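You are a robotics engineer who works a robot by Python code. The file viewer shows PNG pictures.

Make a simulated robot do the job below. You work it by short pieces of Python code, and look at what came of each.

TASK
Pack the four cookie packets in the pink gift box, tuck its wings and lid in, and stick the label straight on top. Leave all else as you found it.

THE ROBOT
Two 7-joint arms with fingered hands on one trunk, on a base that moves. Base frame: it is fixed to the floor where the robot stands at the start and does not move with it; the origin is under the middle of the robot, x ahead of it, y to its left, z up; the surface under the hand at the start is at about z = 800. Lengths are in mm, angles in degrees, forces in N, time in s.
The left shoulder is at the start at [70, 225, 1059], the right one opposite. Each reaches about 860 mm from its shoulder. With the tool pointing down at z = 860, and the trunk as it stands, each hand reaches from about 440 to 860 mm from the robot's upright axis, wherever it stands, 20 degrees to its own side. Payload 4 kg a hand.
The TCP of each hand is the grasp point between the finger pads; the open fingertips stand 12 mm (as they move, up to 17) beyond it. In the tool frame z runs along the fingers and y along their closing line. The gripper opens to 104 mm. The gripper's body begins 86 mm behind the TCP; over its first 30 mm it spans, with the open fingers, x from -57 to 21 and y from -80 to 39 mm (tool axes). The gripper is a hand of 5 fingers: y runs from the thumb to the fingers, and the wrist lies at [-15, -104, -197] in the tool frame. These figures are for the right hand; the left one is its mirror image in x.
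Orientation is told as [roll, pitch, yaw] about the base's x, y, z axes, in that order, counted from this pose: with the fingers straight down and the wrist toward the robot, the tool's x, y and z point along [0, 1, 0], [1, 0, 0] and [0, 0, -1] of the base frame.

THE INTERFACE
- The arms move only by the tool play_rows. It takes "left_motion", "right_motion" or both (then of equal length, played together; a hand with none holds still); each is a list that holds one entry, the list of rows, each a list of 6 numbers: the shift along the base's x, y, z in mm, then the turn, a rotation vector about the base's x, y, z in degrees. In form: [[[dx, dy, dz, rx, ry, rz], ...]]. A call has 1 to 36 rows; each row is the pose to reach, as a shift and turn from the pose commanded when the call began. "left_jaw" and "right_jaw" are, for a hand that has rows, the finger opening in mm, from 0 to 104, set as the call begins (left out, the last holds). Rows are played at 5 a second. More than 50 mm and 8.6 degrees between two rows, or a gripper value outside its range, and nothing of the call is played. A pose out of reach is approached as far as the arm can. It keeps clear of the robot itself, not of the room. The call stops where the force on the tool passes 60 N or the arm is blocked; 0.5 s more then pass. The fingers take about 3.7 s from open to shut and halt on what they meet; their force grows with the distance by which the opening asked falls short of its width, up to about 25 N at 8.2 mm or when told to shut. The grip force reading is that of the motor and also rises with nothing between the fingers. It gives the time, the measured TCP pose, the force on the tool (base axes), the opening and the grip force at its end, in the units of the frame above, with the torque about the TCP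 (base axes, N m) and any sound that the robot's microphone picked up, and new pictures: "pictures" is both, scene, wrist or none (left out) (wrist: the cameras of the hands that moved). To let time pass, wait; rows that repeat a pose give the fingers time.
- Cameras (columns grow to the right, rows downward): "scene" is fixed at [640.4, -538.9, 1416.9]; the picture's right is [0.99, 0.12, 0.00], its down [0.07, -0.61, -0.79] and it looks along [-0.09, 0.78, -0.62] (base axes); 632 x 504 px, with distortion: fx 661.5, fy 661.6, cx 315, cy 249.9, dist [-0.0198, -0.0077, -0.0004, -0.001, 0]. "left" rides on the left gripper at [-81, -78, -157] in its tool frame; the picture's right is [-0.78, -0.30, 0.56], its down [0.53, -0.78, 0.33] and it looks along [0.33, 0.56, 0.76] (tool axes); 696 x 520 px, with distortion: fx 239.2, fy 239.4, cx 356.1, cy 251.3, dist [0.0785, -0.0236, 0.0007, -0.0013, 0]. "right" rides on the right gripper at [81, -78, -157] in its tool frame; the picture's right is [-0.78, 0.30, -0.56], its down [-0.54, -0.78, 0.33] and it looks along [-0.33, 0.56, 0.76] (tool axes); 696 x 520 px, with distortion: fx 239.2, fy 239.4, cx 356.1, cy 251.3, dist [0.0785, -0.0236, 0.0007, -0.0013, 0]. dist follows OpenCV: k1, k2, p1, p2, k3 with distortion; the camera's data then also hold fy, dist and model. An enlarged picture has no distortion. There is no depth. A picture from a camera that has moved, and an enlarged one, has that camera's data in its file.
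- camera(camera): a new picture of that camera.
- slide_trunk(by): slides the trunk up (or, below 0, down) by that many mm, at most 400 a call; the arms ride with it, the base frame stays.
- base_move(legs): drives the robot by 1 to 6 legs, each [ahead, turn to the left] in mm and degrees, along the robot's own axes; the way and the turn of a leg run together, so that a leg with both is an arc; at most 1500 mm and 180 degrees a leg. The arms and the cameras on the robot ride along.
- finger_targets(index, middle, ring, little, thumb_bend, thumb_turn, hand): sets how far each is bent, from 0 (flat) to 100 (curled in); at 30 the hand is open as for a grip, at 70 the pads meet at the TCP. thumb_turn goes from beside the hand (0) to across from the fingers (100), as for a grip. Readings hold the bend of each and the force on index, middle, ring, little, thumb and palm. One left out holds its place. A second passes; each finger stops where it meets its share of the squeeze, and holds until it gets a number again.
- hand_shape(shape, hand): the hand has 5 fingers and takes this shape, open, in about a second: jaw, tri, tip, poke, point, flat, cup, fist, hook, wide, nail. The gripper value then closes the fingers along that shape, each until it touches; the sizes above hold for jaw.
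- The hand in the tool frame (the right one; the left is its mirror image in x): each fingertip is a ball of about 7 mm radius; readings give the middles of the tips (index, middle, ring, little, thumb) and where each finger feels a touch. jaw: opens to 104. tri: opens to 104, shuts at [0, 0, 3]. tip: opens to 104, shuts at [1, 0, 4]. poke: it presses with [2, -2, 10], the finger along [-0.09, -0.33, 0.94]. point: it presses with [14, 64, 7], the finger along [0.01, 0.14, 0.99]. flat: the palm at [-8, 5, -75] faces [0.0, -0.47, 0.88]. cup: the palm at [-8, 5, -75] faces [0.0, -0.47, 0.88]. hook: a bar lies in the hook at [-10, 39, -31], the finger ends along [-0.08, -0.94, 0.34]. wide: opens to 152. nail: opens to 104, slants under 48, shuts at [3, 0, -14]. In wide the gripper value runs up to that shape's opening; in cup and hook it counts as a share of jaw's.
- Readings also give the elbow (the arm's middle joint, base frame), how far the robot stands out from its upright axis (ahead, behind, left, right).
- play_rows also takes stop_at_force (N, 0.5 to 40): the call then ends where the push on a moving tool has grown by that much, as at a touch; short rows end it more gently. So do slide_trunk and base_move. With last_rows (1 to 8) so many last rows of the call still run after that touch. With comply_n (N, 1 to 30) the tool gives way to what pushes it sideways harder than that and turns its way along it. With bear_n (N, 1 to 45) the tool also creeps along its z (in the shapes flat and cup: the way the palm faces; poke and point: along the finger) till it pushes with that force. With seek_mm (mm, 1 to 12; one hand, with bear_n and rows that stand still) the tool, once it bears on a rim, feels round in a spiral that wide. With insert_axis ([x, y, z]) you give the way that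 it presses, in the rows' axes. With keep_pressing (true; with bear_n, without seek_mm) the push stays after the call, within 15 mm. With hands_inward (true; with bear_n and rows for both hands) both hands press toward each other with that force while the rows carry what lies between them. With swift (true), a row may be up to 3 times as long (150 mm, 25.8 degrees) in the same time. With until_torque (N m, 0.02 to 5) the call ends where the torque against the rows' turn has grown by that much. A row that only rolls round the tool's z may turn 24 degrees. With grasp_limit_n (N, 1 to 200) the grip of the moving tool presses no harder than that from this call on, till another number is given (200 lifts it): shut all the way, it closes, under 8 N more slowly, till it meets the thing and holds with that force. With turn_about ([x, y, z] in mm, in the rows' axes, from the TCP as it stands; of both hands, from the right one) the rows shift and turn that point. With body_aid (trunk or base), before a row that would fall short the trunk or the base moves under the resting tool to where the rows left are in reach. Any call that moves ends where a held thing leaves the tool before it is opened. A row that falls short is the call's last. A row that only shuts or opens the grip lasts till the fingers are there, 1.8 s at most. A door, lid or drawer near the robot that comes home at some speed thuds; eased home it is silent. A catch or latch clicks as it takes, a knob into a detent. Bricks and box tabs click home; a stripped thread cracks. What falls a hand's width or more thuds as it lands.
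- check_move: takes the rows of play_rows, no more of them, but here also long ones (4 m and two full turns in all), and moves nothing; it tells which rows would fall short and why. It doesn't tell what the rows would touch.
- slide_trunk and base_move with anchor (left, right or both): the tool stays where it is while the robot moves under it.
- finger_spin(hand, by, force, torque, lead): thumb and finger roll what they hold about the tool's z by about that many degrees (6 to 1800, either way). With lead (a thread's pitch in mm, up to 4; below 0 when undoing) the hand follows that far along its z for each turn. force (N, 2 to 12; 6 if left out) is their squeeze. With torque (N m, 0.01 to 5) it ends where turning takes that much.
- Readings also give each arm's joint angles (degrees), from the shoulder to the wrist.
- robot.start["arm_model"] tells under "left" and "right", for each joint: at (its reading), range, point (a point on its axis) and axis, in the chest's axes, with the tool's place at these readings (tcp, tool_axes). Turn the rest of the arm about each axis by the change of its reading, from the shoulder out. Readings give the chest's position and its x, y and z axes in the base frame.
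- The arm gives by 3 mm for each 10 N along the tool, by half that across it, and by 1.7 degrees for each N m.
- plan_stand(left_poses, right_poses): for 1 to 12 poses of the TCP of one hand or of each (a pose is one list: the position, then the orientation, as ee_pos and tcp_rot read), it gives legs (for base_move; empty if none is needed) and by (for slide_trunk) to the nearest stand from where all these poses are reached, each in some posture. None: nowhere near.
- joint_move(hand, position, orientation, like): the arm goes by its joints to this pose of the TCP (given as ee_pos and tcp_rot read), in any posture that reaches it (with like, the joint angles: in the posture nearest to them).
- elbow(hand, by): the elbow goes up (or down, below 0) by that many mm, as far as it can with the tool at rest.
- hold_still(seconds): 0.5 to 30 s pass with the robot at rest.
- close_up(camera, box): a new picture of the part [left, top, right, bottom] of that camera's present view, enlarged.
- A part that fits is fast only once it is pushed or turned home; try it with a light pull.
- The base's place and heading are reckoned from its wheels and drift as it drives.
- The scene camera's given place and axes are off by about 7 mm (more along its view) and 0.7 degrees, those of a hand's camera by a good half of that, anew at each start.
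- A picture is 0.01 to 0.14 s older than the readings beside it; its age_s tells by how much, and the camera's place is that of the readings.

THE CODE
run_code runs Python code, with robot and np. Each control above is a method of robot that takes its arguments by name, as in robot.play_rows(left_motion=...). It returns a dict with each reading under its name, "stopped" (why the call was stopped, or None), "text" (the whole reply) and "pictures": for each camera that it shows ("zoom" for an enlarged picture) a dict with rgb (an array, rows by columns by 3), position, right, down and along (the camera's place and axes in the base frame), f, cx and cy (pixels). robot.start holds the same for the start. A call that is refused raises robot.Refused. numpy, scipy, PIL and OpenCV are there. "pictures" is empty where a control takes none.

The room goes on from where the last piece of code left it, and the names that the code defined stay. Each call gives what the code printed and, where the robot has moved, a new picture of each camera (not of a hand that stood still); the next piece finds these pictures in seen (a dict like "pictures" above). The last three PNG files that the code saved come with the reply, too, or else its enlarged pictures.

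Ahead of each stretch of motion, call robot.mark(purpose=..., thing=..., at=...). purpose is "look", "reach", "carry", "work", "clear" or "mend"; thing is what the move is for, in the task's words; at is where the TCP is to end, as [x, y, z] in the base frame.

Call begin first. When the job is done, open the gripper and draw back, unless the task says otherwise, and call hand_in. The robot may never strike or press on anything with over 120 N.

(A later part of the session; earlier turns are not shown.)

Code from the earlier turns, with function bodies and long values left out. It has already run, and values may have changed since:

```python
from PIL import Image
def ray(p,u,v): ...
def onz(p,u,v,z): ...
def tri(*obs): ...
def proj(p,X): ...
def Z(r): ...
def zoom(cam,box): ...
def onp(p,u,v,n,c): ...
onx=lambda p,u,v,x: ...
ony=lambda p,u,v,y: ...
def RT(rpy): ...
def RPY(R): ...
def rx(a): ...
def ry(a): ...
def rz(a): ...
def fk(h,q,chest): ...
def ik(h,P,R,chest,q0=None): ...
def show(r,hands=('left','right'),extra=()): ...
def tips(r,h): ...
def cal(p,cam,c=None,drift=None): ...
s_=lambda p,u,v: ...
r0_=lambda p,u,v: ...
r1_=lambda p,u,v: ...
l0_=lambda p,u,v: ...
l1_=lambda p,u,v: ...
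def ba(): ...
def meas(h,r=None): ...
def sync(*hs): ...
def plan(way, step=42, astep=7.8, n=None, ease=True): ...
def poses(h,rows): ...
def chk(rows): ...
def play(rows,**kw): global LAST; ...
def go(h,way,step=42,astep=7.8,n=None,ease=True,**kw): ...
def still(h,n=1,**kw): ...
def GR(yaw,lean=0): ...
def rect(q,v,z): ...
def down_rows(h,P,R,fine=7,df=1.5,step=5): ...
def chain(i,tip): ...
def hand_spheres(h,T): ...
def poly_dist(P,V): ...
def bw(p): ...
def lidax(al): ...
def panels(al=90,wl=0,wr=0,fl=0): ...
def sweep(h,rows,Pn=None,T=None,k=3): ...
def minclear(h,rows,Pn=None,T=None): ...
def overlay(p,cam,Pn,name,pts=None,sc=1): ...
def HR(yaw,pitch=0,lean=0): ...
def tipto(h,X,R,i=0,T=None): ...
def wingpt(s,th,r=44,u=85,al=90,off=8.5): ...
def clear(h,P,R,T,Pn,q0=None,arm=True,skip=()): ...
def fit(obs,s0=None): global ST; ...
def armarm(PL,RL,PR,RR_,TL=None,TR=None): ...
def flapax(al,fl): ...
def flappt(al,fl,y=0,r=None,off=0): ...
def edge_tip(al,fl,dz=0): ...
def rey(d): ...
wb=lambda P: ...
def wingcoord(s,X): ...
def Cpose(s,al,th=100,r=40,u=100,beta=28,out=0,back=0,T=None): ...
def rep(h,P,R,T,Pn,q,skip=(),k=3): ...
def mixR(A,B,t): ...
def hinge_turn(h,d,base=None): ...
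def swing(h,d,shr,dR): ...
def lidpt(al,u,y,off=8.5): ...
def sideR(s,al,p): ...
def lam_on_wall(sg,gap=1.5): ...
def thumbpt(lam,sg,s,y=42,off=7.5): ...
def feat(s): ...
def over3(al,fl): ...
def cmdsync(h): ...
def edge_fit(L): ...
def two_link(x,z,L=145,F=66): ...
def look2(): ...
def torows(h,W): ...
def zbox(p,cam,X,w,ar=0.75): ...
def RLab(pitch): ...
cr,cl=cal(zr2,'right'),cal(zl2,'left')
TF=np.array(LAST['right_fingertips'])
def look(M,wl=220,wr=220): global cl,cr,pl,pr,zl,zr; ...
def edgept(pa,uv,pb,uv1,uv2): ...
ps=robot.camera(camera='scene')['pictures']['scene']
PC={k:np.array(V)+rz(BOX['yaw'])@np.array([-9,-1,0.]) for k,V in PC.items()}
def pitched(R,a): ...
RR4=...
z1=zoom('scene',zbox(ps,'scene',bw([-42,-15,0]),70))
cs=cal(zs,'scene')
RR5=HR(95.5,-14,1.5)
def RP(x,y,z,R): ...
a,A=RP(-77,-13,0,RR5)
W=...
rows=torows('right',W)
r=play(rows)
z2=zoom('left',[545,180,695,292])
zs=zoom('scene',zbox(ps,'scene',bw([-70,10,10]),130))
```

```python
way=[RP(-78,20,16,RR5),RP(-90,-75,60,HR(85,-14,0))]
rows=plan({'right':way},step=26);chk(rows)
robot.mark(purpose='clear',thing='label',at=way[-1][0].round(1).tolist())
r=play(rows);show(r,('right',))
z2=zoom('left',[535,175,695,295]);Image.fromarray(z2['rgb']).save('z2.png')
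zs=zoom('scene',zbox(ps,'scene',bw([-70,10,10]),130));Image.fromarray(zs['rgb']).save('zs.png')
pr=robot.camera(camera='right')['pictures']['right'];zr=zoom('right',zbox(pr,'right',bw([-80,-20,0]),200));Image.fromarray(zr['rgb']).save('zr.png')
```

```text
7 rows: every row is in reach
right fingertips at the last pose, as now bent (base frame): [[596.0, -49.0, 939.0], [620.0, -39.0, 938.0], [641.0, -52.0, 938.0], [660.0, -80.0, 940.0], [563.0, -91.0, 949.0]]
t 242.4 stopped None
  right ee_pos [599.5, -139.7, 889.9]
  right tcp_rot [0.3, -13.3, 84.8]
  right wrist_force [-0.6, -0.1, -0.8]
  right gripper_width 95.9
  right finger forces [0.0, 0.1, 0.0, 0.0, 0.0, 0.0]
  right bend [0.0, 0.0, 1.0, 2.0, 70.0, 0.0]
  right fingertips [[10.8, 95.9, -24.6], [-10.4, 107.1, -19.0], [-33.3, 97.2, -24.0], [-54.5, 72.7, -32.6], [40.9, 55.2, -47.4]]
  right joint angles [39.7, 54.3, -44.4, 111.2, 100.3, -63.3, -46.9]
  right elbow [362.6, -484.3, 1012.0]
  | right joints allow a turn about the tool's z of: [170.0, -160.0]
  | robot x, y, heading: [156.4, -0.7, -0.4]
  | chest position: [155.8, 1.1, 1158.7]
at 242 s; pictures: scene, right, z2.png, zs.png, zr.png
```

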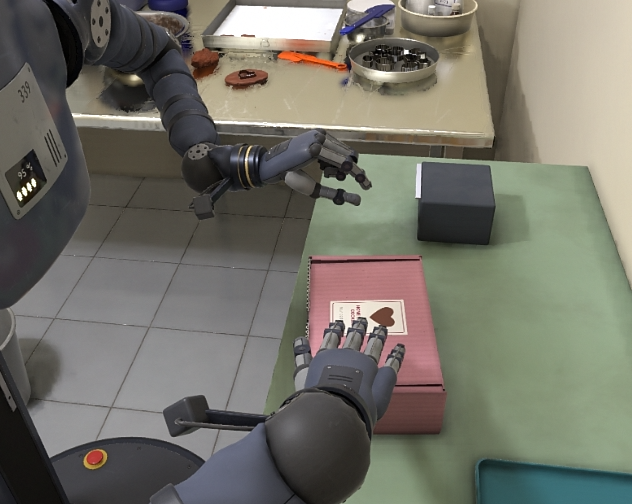

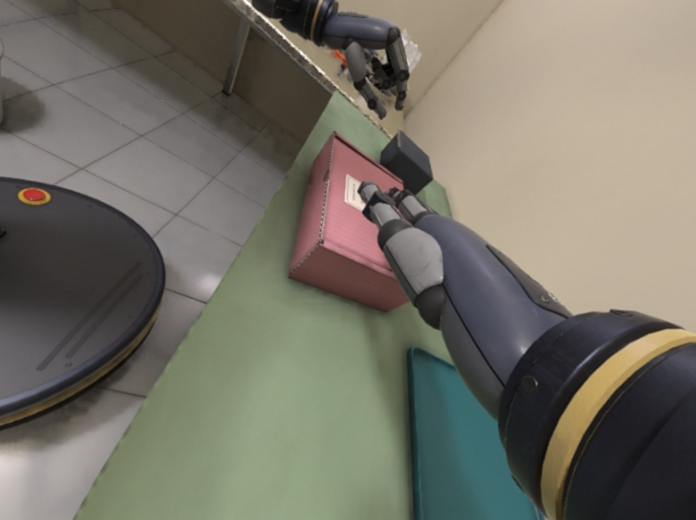

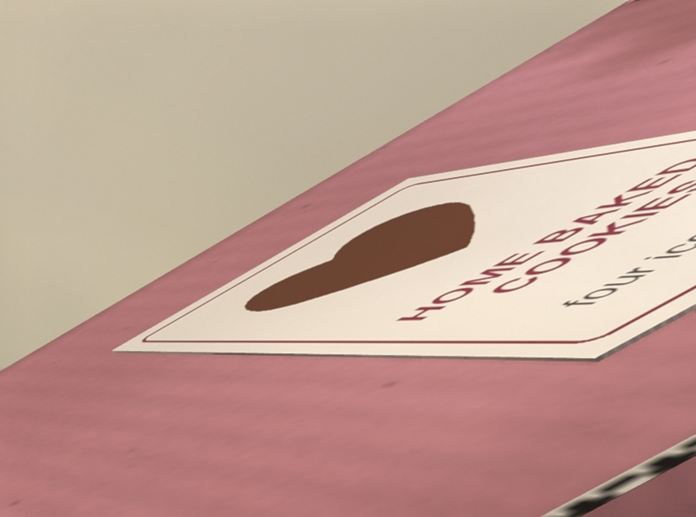

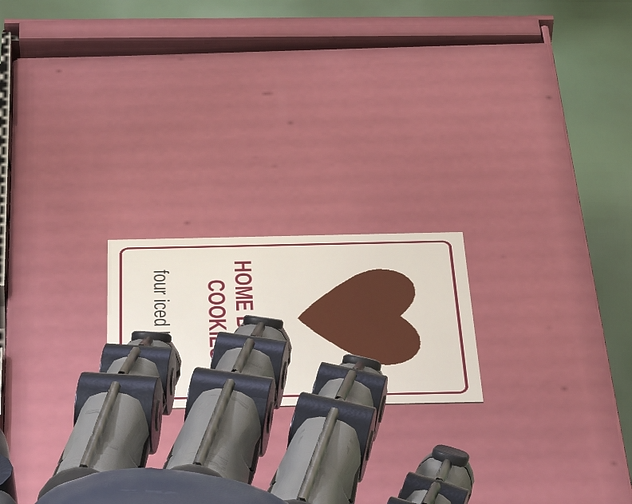

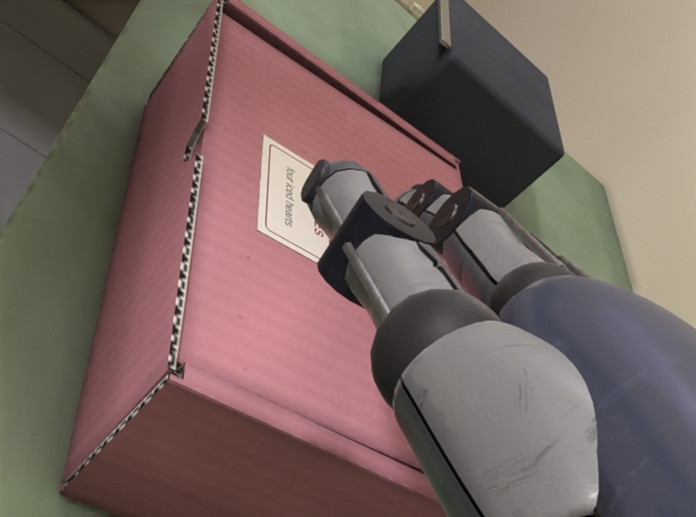

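```python
PLf,RLf=np.array([585,300,965.]),HR(3,-72)
PRf,RRf=np.array([585,-270,935.]),HR(62,-14)
rows=plan({'left':[(PLf,RLf)],'right':[(PRf,RRf)]},step=18,astep=4);chk(rows)
minclear('left',rows,PC,[[-6,59,3],[9,0,-45],[25,0,-55],[36,0,-62],[0,-60,2]]);minclear('right',rows,PC)
```

```text
9 rows: every row is in reach
left fingertips at the last pose, as now bent (base frame): [[593.0, 299.0, 978.0], [539.0, 307.0, 976.0], [529.0, 322.0, 976.0], [522.0, 333.0, 977.0], [583.0, 300.0, 950.0]]
right fingertips at the last pose, as now bent (base frame): [[616.0, -188.0, 981.0], [641.0, -188.0, 980.0], [656.0, -208.0, 982.0], [662.0, -241.0, 985.0], [569.0, -213.0, 995.0]]
[('Lo', (68.5, 'thumbD', [599.0, 221.0, 937.0])), ('table', (74.2, 'thumbD', [599.0, 221.0, 937.0])), ('front', (75.7, 'thumbM', [599.0, 221.0, 937.0])), ('Li', (76.4, 'thumbD', [599.0, 221.0, 937.0]))]
[('lid', (55.6, 'middleD', [599.0, -147.0, 893.0])), ('wingR', (58.2, 'ringD', [599.0, -147.0, 893.0])), ('Ri', (58.5, 'ringD', [599.0, -147.0, 893.0])), ('Ro', (59.9, 'ringD', [599.0, -147.0, 893.0]))]
at 242 s; pictures: scene
```

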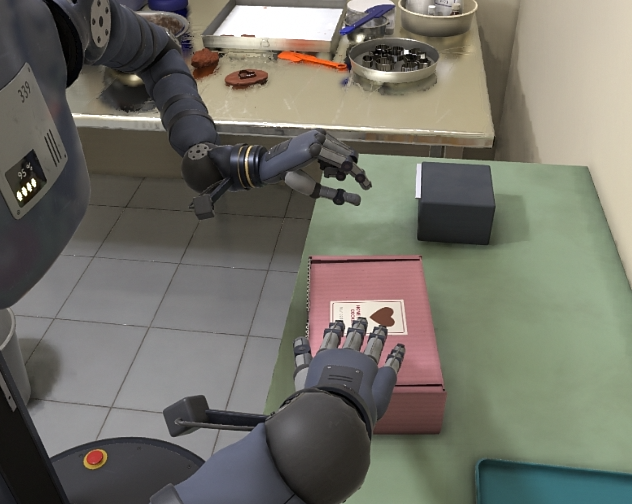

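```python
robot.mark(purpose='clear',thing='pink gift box',at=PRf.tolist())
r=play(rows,left_jaw=104,right_jaw=104);show(r)
z1=zoom('scene',[250,240,505,444]);Image.fromarray(z1['rgb']).save('z1.png')
zs=zoom('scene',zbox(ps,'scene',bw([-76,0,0]),110));Image.fromarray(zs['rgb']).save('zs.png')
ps=robot.camera(camera='scene')['pictures']['scene']
Image.fromarray(np.hstack([robot.start['pictures']['scene']['rgb'],ps['rgb']])).save('cmp.png')
```

```text
t 244.8 stopped None
  left ee_pos [584.8, 300.2, 965.7]
  left tcp_rot [0.7, -72.0, 1.8]
  left wrist_force [-0.2, 1.0, -0.5]
  left gripper_width 97.1
  left finger forces [0.1, 0.1, 0.1, 0.0, 0.1, 0.0]
  left bend [31.0, 93.0, 95.0, 96.0, 30.0, 98.0]
  left fingertips [[-0.3, 57.9, 2.1], [9.5, -3.8, -47.0], [24.8, -6.2, -55.0], [36.3, -7.9, -62.8], [0.0, -58.9, -0.3]]
  left joint angles [-14.2, 75.7, -40.7, 135.2, 97.9, 74.7, -58.6]
  left elbow [217.1, 539.9, 1062.9]
  right ee_pos [585.5, -270.8, 935.7]
  right tcp_rot [-0.1, -13.3, 61.5]
  right wrist_force [0.1, -0.7, 0.3]
  right gripper_width 95.9
  right finger forces [0.1, 0.0, 0.1, 0.0, 0.1, 0.0]
  right bend [0.0, 0.0, 1.0, 2.0, 70.0, 0.0]
  right fingertips [[10.8, 95.9, -24.6], [-10.4, 107.1, -19.0], [-33.3, 97.2, -24.0], [-54.5, 72.7, -32.6], [40.9, 55.2, -47.4]]
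  right joint angles [23.7, 85.6, -31.6, 119.4, 115.8, -44.0, -45.4]
  right elbow [255.3, -553.2, 1133.5]
  | left joints allow a turn about the tool's z of: [140.0, -80.0]
  | right joints allow a turn about the tool's z of: [20.0, -170.0]
  | robot x, y, heading: [156.4, -0.7, -0.4]
  | chest position: [155.8, 1.1, 1158.7]
at 248 s; pictures: scene, right, left, z1.png, zs.png, cmp.png
```

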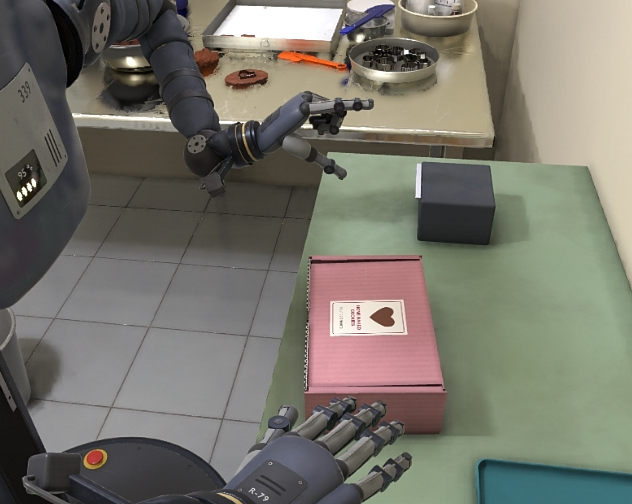

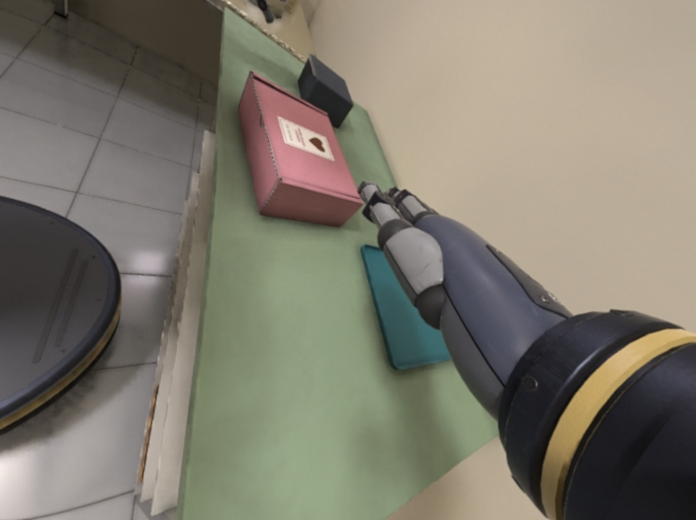

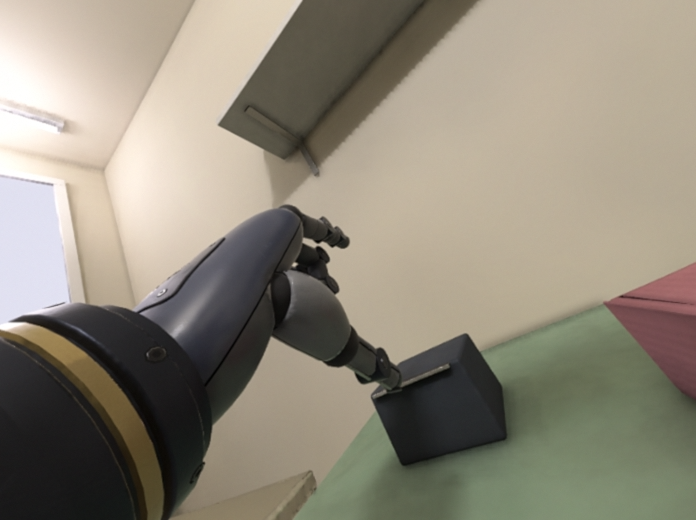

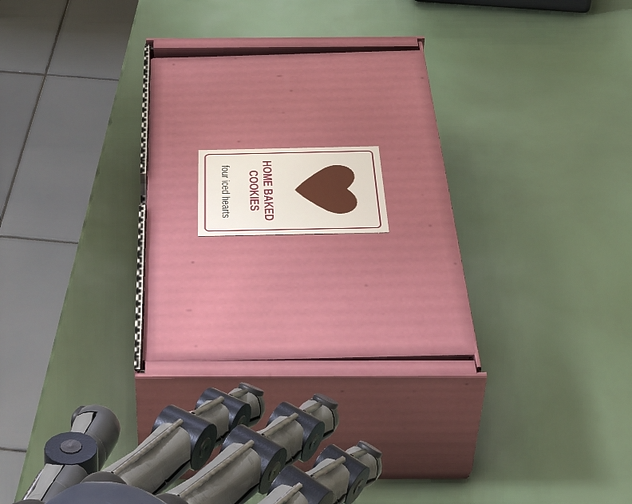

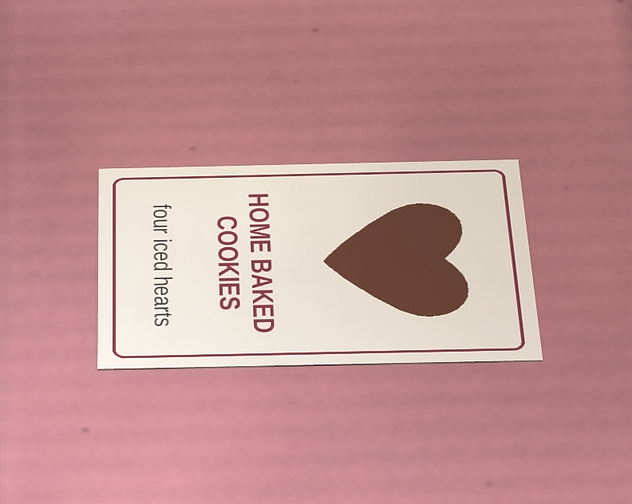

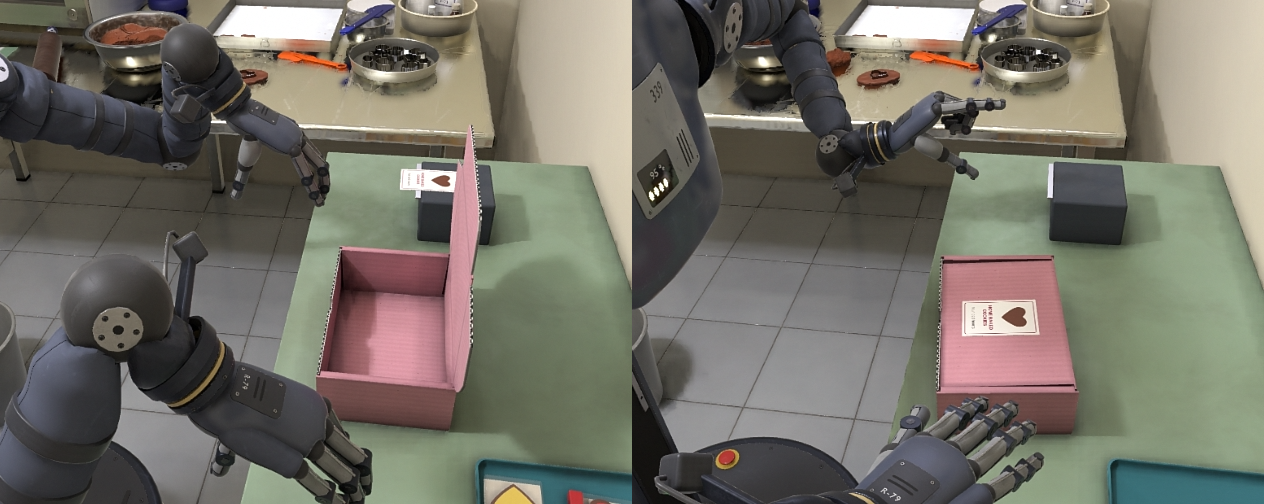

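```python
cs=cal(zs,'scene');c1=cal(z1,'scene')
Lc=np.array([wb(onz(cs,u,v,z)) for u,v,z in ((98,169,870),(518,159,872.5),(543,360,872.5),(97,369,870))]);print(Lc,Lc.mean(0))
ang=lambda a,b:np.degrees(np.arctan2((b-a)[1],(b-a)[0]))
print('label edges',ang(Lc[0],Lc[1]),ang(Lc[3],Lc[2]),ang(Lc[3],Lc[0])-90,ang(Lc[2],Lc[1])-90)
B=np.array([wb(onz(c1,u,v,873)) for u,v in ((146,39),(425,38),(487,375),(135,377))]);print(B,B.mean(0))
print('box edges',ang(B[0],B[1]),ang(B[3],B[2]),ang(B[3],B[0])-90,ang(B[2],B[1])-90)
c=bw(B.mean(0));print('box centre',c,'shift',np.linalg.norm(c[:2]-[650,49.5]))
```

```text
[[-121.5   30.1   -3. ]
 [ -31.3   29.3   -0.5]
 [ -32.4  -30.9   -0.5]
 [-122.6  -29.9   -3. ]] [-77.   -0.4  -1.7]
label edges -0.49791173260400207 -0.6376056626382646 -1.0533813829489276 -1.0410708295313782
[[-148.4  116.3    0. ]
 [   2.6  114.8    0. ]
 [   0.2 -117.2    0. ]
 [-150.8 -116.8    0. ]] [-74.1  -0.7   0. ]
box edges -0.5882572494950598 -0.13744250633483163 -0.5806224311706956 -0.5792161980128441
box centre [626.3  35.  873. ] shift 27.747393011897064
at 248 s; pictures: none, as the robot has not moved
```

Request:
hand_in()

```text
Handed in.
```

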